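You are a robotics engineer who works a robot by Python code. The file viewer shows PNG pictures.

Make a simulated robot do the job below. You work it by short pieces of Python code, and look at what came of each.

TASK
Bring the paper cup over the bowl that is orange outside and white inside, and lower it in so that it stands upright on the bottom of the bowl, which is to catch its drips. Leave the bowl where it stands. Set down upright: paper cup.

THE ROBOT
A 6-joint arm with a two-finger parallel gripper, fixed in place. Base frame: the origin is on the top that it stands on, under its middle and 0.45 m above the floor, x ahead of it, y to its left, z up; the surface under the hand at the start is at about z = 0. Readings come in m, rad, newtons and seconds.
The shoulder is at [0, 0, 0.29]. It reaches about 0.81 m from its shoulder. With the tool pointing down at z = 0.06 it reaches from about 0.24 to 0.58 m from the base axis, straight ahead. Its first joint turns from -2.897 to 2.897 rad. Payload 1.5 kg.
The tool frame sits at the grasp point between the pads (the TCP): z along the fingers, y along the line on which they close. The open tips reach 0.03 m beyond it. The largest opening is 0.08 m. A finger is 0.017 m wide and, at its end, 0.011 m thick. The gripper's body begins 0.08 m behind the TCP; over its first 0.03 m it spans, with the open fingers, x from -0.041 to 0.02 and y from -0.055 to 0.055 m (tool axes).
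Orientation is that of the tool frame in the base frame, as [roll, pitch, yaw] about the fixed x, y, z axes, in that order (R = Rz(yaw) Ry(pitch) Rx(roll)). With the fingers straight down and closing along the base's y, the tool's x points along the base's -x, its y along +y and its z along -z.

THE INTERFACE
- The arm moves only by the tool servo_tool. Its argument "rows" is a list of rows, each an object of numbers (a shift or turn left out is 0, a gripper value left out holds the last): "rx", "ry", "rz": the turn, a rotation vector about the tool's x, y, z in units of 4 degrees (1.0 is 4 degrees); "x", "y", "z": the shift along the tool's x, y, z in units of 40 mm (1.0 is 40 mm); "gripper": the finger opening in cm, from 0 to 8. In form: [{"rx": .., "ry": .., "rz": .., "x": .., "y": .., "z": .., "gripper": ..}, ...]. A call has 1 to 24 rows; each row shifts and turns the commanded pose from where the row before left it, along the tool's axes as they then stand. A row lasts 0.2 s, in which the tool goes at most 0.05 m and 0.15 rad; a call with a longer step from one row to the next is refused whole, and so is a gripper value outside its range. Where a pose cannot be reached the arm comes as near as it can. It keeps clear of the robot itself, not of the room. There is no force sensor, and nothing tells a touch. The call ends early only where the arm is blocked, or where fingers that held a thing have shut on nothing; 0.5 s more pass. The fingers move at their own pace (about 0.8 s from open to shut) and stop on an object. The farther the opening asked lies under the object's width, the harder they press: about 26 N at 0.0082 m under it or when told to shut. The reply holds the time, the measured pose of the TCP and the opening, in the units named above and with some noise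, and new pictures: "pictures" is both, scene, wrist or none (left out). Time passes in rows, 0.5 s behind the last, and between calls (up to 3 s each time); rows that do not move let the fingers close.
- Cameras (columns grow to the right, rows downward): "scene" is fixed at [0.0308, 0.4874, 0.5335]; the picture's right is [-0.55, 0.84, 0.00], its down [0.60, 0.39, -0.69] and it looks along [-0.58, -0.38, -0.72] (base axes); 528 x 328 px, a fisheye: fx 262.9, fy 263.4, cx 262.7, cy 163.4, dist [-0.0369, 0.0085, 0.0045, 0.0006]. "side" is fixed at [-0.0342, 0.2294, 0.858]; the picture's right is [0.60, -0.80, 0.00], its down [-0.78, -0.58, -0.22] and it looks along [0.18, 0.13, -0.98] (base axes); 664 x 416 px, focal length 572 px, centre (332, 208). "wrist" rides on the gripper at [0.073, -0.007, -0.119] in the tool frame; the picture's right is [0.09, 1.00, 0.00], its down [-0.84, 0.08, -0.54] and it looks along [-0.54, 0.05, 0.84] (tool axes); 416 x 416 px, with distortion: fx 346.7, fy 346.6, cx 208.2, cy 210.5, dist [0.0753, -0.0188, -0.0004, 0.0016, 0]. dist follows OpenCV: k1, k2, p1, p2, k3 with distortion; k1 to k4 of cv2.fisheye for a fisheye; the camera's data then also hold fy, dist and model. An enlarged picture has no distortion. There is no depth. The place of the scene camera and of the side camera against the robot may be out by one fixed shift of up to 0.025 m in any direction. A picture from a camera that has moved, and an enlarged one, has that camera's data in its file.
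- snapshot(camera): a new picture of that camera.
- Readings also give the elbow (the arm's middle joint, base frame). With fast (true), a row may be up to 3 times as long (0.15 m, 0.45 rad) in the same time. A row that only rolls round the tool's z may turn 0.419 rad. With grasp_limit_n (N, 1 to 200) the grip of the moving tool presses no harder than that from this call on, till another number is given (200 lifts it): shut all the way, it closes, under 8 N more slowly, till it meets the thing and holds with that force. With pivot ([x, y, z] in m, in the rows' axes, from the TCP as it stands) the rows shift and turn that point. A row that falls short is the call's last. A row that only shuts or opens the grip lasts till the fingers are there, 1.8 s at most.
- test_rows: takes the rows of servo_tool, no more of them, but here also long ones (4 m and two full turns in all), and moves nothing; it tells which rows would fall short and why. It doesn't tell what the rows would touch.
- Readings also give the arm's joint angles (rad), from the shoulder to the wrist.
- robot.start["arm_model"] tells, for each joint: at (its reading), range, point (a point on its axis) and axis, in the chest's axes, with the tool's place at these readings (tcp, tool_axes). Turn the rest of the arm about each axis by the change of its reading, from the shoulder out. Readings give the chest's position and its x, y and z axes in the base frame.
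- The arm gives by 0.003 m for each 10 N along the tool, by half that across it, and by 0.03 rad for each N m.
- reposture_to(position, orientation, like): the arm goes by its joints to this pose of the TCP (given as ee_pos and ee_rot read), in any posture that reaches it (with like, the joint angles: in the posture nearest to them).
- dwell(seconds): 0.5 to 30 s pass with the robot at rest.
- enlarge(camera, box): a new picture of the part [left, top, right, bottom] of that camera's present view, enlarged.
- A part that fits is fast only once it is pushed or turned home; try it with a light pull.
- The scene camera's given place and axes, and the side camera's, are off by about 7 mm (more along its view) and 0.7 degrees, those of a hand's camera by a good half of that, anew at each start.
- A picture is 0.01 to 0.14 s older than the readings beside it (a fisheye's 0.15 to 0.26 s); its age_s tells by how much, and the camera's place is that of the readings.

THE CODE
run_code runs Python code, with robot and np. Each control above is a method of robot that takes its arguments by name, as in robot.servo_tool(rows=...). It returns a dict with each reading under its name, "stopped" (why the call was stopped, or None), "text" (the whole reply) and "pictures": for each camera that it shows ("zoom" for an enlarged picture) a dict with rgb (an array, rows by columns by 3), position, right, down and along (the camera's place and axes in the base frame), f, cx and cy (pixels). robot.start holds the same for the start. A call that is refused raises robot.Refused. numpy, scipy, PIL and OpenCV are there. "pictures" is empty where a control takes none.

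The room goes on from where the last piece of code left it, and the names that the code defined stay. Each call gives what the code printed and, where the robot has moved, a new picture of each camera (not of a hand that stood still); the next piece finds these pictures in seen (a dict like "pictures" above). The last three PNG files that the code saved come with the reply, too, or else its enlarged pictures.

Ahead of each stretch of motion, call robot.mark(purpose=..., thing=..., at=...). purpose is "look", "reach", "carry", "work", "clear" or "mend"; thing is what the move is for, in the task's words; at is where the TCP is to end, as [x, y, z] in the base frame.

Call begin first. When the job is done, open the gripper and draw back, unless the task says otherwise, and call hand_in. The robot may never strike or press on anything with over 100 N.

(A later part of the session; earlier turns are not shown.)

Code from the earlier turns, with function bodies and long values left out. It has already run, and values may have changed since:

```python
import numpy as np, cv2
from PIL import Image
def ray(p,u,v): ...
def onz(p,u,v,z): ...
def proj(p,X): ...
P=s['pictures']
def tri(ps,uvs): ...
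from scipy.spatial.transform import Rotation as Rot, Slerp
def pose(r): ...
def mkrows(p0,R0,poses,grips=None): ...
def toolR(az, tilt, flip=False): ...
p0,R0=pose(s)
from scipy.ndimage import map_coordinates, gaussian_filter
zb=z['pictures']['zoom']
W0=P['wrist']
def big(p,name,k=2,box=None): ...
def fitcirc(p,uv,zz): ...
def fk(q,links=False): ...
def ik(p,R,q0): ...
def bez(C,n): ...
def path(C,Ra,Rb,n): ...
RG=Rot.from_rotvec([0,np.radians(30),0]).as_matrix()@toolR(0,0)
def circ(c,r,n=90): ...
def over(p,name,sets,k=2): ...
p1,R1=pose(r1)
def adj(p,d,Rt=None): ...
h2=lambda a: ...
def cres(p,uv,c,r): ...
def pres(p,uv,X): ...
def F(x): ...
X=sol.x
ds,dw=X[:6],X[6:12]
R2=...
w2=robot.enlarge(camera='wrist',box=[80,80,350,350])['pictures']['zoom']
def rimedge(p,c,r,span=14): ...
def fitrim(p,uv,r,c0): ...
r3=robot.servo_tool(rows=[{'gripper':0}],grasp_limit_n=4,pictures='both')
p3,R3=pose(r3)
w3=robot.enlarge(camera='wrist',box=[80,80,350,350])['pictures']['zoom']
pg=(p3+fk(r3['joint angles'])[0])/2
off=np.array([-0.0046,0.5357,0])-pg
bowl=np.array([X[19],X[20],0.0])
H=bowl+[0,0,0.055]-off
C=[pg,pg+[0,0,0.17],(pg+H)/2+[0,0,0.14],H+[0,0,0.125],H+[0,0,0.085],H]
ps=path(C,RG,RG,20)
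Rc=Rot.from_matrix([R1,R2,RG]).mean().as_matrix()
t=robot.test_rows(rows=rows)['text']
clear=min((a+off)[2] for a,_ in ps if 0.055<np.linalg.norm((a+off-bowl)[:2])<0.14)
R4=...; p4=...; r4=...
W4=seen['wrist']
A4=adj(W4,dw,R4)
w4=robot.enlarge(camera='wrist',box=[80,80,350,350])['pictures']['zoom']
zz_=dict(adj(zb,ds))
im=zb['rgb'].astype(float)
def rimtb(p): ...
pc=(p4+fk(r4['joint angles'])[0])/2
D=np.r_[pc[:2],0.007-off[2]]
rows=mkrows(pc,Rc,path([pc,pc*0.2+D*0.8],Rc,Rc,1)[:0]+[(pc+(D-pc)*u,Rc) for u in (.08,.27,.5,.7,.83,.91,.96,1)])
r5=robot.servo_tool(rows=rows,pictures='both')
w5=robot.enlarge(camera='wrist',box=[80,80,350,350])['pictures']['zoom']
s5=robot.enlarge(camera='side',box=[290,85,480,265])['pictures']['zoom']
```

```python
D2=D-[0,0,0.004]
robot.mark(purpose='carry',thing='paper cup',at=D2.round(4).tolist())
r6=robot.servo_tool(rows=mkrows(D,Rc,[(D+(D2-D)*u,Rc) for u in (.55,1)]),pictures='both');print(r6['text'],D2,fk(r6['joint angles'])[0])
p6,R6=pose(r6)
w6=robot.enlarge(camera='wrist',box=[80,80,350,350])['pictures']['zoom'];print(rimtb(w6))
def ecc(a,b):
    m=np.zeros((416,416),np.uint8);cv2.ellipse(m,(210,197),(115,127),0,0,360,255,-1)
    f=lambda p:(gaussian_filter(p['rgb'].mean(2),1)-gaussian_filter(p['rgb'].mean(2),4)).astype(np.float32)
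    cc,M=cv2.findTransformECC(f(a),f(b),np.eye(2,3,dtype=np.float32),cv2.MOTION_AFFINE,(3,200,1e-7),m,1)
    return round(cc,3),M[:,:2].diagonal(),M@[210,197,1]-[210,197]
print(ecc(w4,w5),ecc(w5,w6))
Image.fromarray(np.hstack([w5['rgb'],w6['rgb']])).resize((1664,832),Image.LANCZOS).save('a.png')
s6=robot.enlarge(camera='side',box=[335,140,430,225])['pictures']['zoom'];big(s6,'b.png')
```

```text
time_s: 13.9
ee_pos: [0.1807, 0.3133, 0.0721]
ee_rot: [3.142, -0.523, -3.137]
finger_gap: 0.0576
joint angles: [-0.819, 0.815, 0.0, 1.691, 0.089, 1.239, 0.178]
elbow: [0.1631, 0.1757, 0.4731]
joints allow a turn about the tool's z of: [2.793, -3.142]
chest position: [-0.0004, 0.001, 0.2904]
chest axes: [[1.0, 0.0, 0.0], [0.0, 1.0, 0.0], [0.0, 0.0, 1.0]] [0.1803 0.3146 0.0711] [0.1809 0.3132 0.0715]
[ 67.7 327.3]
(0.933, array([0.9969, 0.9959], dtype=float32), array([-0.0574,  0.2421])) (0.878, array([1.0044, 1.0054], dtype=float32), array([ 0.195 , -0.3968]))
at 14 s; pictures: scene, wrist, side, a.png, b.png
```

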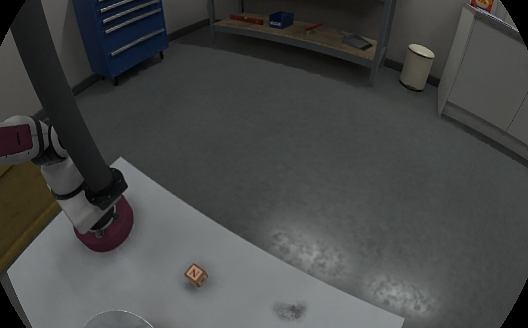

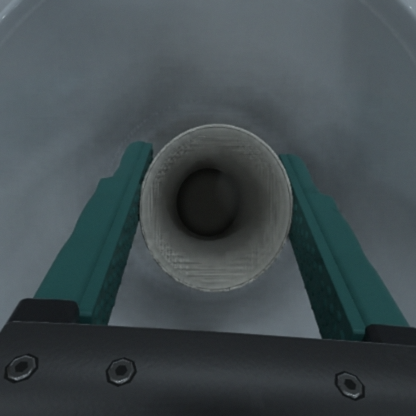

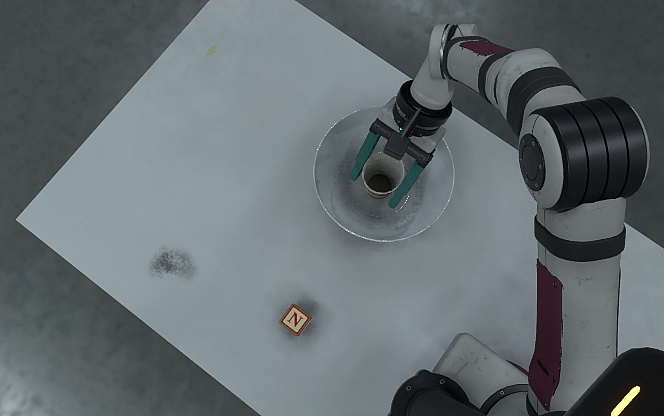

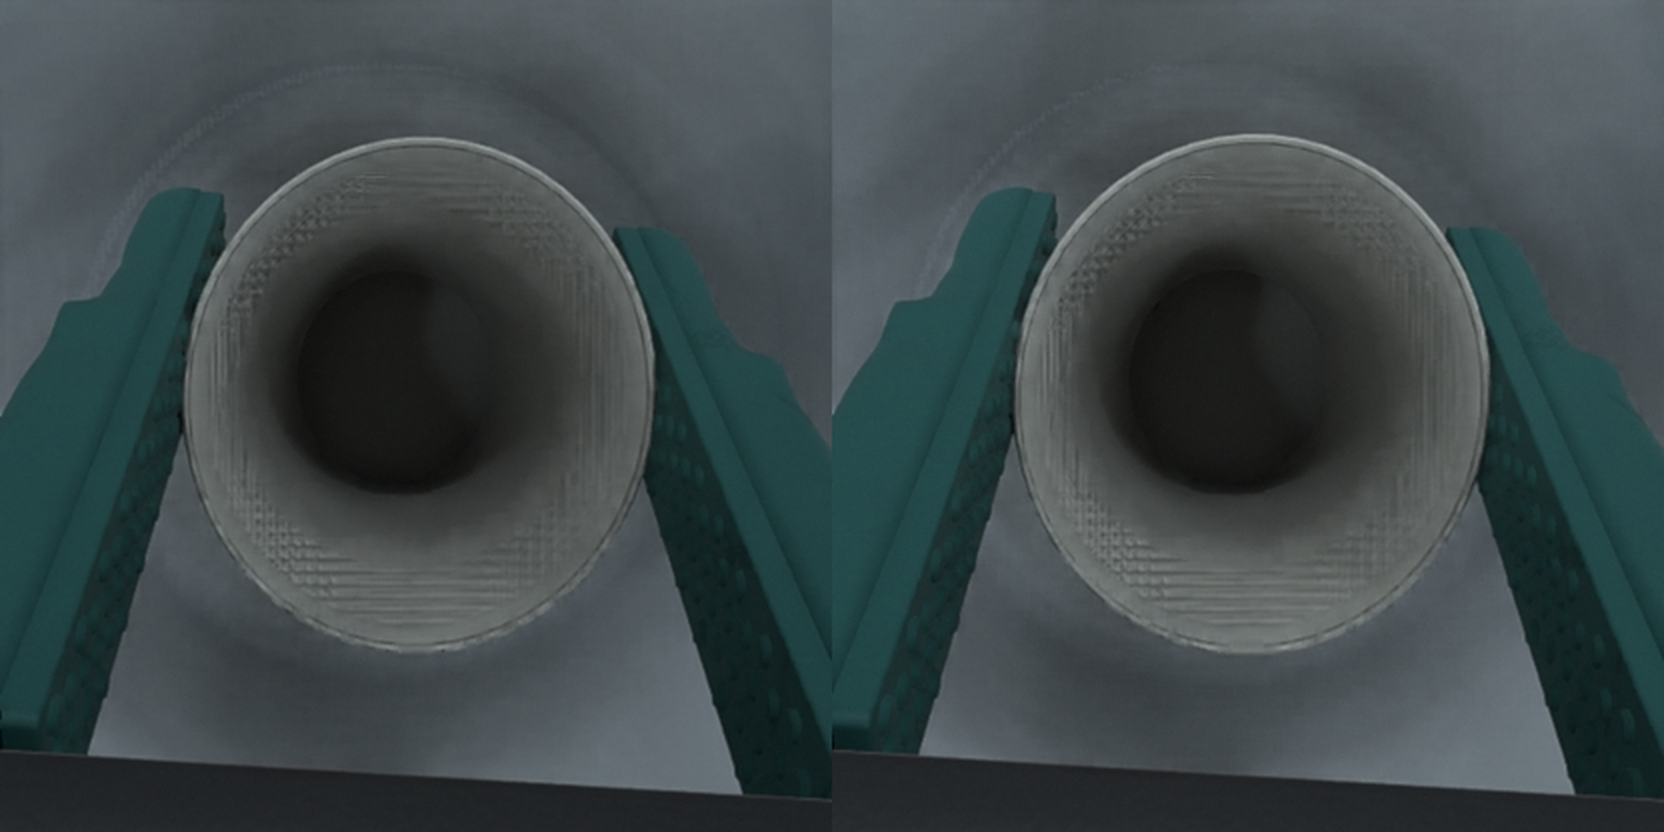

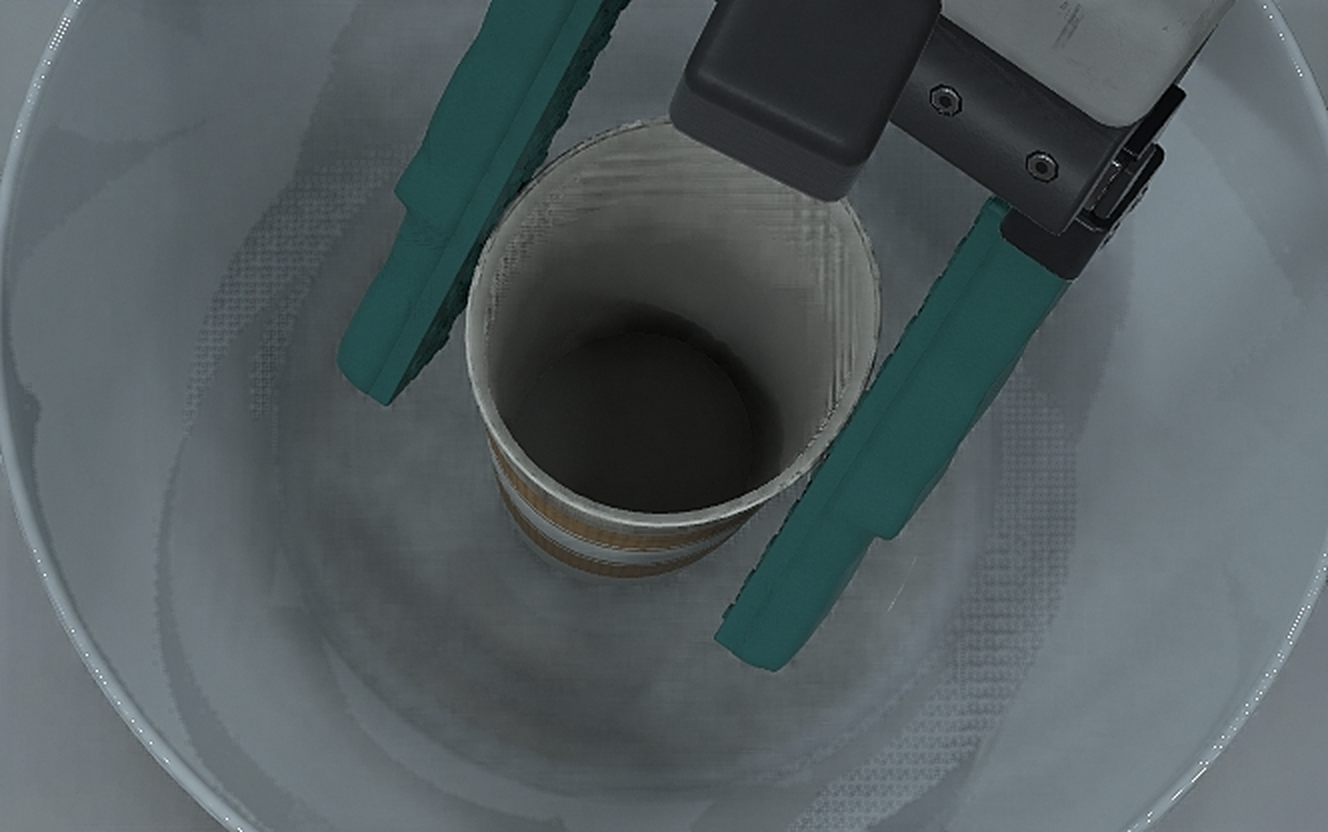

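```python
E=D2-Rc[:,2]*0.15
back=mkrows(D2,Rc,path([D2,E],Rc,Rc,7))
print(robot.test_rows(rows=back)['text'])
robot.mark(purpose='clear',thing='paper cup',at=E.round(4).tolist())
r7=robot.servo_tool(rows=[{'gripper':8}]+back,pictures='both');print(r7['text'])
p7,R7=pose(r7)
s7=robot.enlarge(camera='side',box=[290,85,480,265])['pictures']['zoom']
w7=robot.enlarge(camera='wrist',box=[100,0,300,200])['pictures']['zoom']
a7=adj(w7,dw,R7);cg=np.array([.1845,.3142,.081])
c7,er=fitrim(a7,rimedge(a7,cg,.0316),.0316,cg);print(c7,er)
over(a7,'a.png',[circ(c7,.0316,40),circ([*c7[:2],0.008],.02,30)])
over(adj(s7,ds),'b.png',[circ(c7,.0316,40),circ([*c7[:2],0.008],.02,30),circ([*bowl[:2],X[21]],X[22],80)])
```

```text
every row is in reach
time_s: 16.3
ee_pos: [0.2557, 0.3127, 0.2008]
ee_rot: [3.142, -0.523, -3.137]
finger_gap: 0.0796
joint angles: [-0.705, 0.719, 0.0, 1.323, -0.25, 1.834, 0.037]
elbow: [0.1678, 0.1422, 0.4929]
joints allow a turn about the tool's z of: [2.967, -2.967]
chest position: [-0.0004, 0.001, 0.2904]
chest axes: [[1.0, 0.0, 0.0], [0.0, 1.0, 0.0], [0.0, 0.0, 1.0]]
[0.1835 0.315  0.0812] 0.00013518525037067505
at 16 s; pictures: scene, wrist, side, a.png, b.png
```

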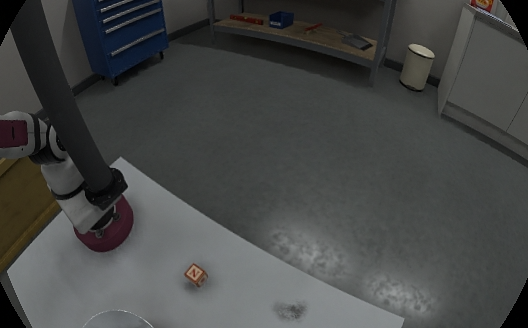

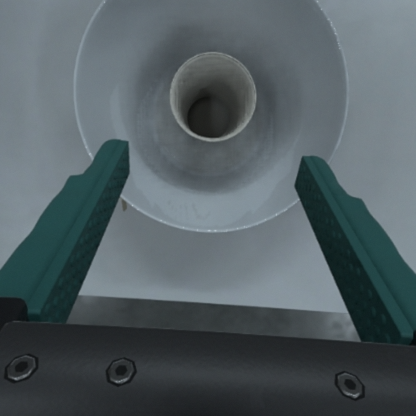

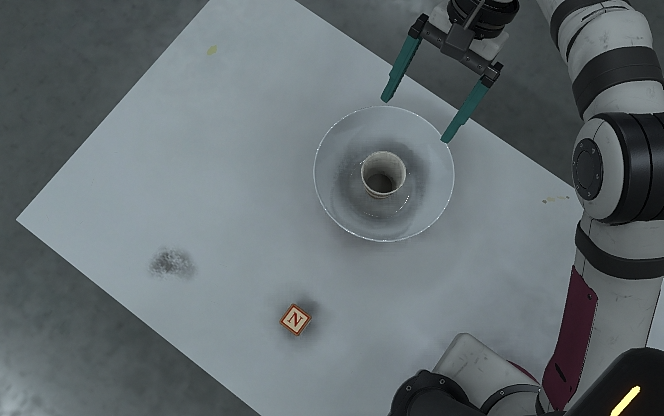

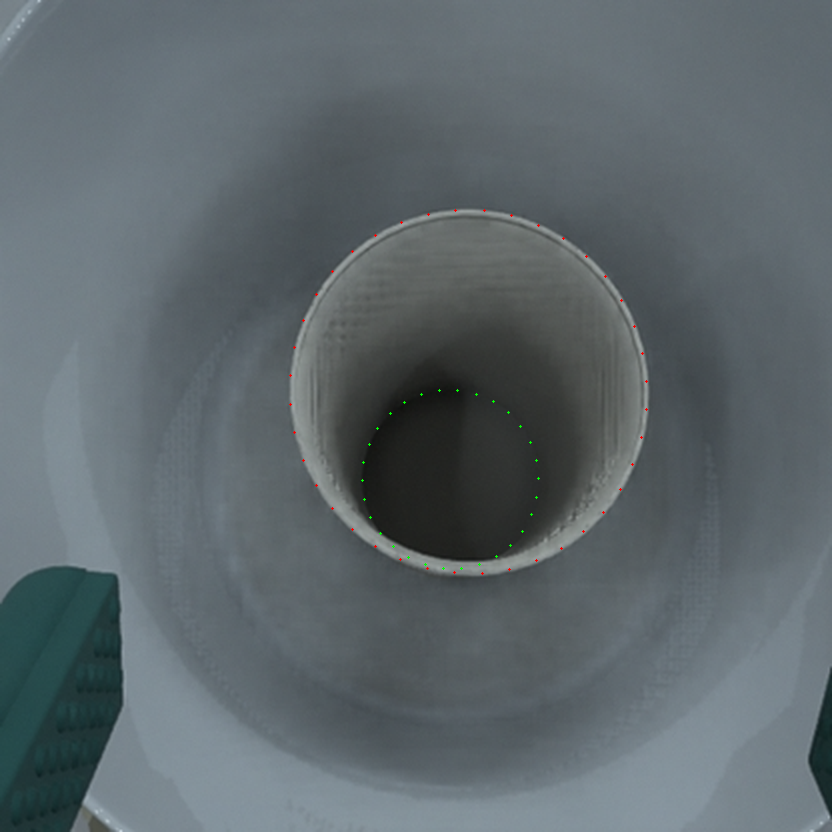

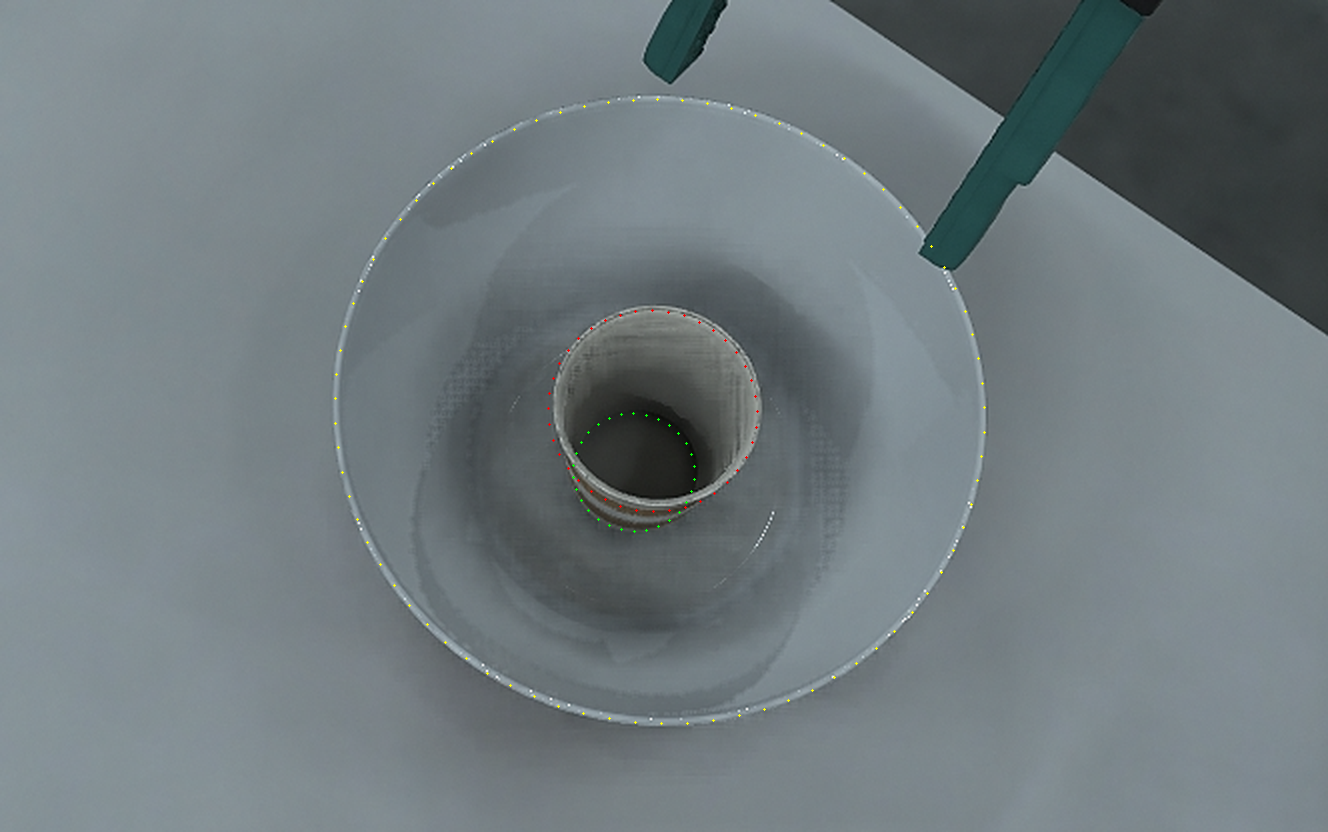

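```python
W7=adj(seen['wrist'],dw,R7);sp=onz(W7,124,205,0)[0];print(sp)
for n,p in(('wrist0',adj(W0,dw,R0)),('side',adj(P['side'],ds))):
    o=p['position'];q=sp+(o-sp)*0.085/o[2];print(n,'sight line passes rim height at radius',np.linalg.norm(q[:2]-bowl[:2]))
big(robot.enlarge(camera='wrist',box=[85,165,165,245])['pictures']['zoom'],'a.png')
big(robot.enlarge(camera='side',box=[500,160,620,240])['pictures']['zoom'],'b.png',1)
```

```text
[0.2721 0.2405 0.    ]
wrist0 sight line passes rim height at radius 0.09184491160414492
side sight line passes rim height at radius 0.09302251314356476
at 16 s; pictures: a.png, b.png
```

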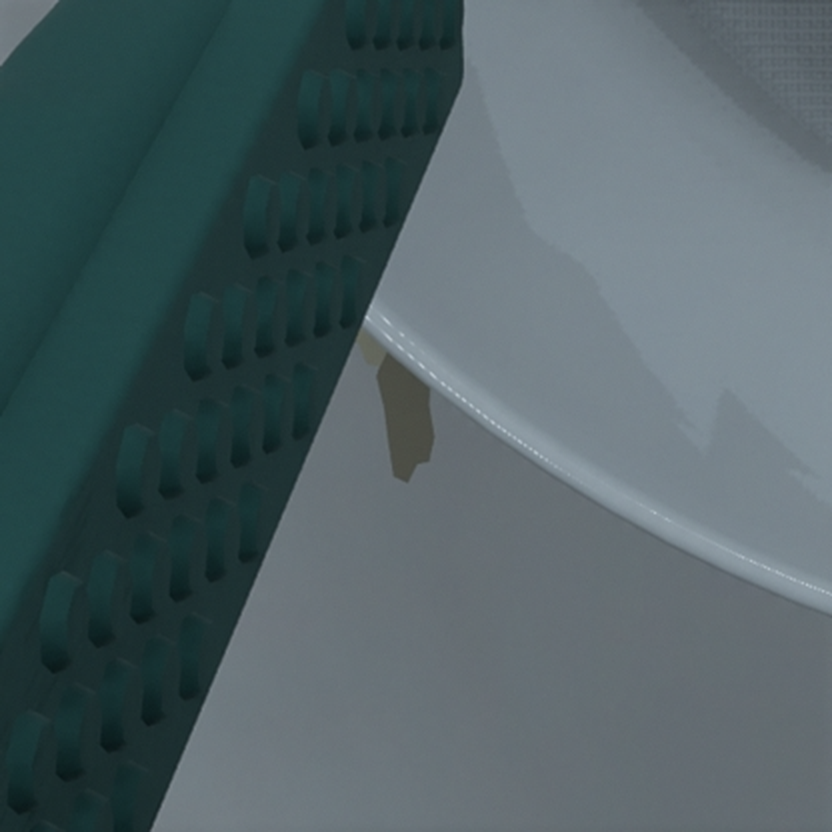

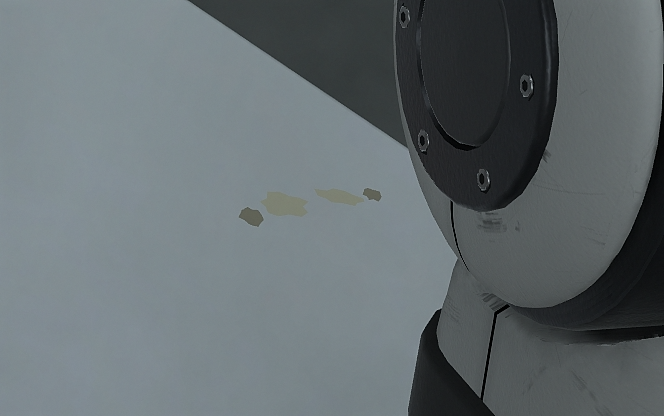

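Request:
hand_in()

```text
Handed in.
```

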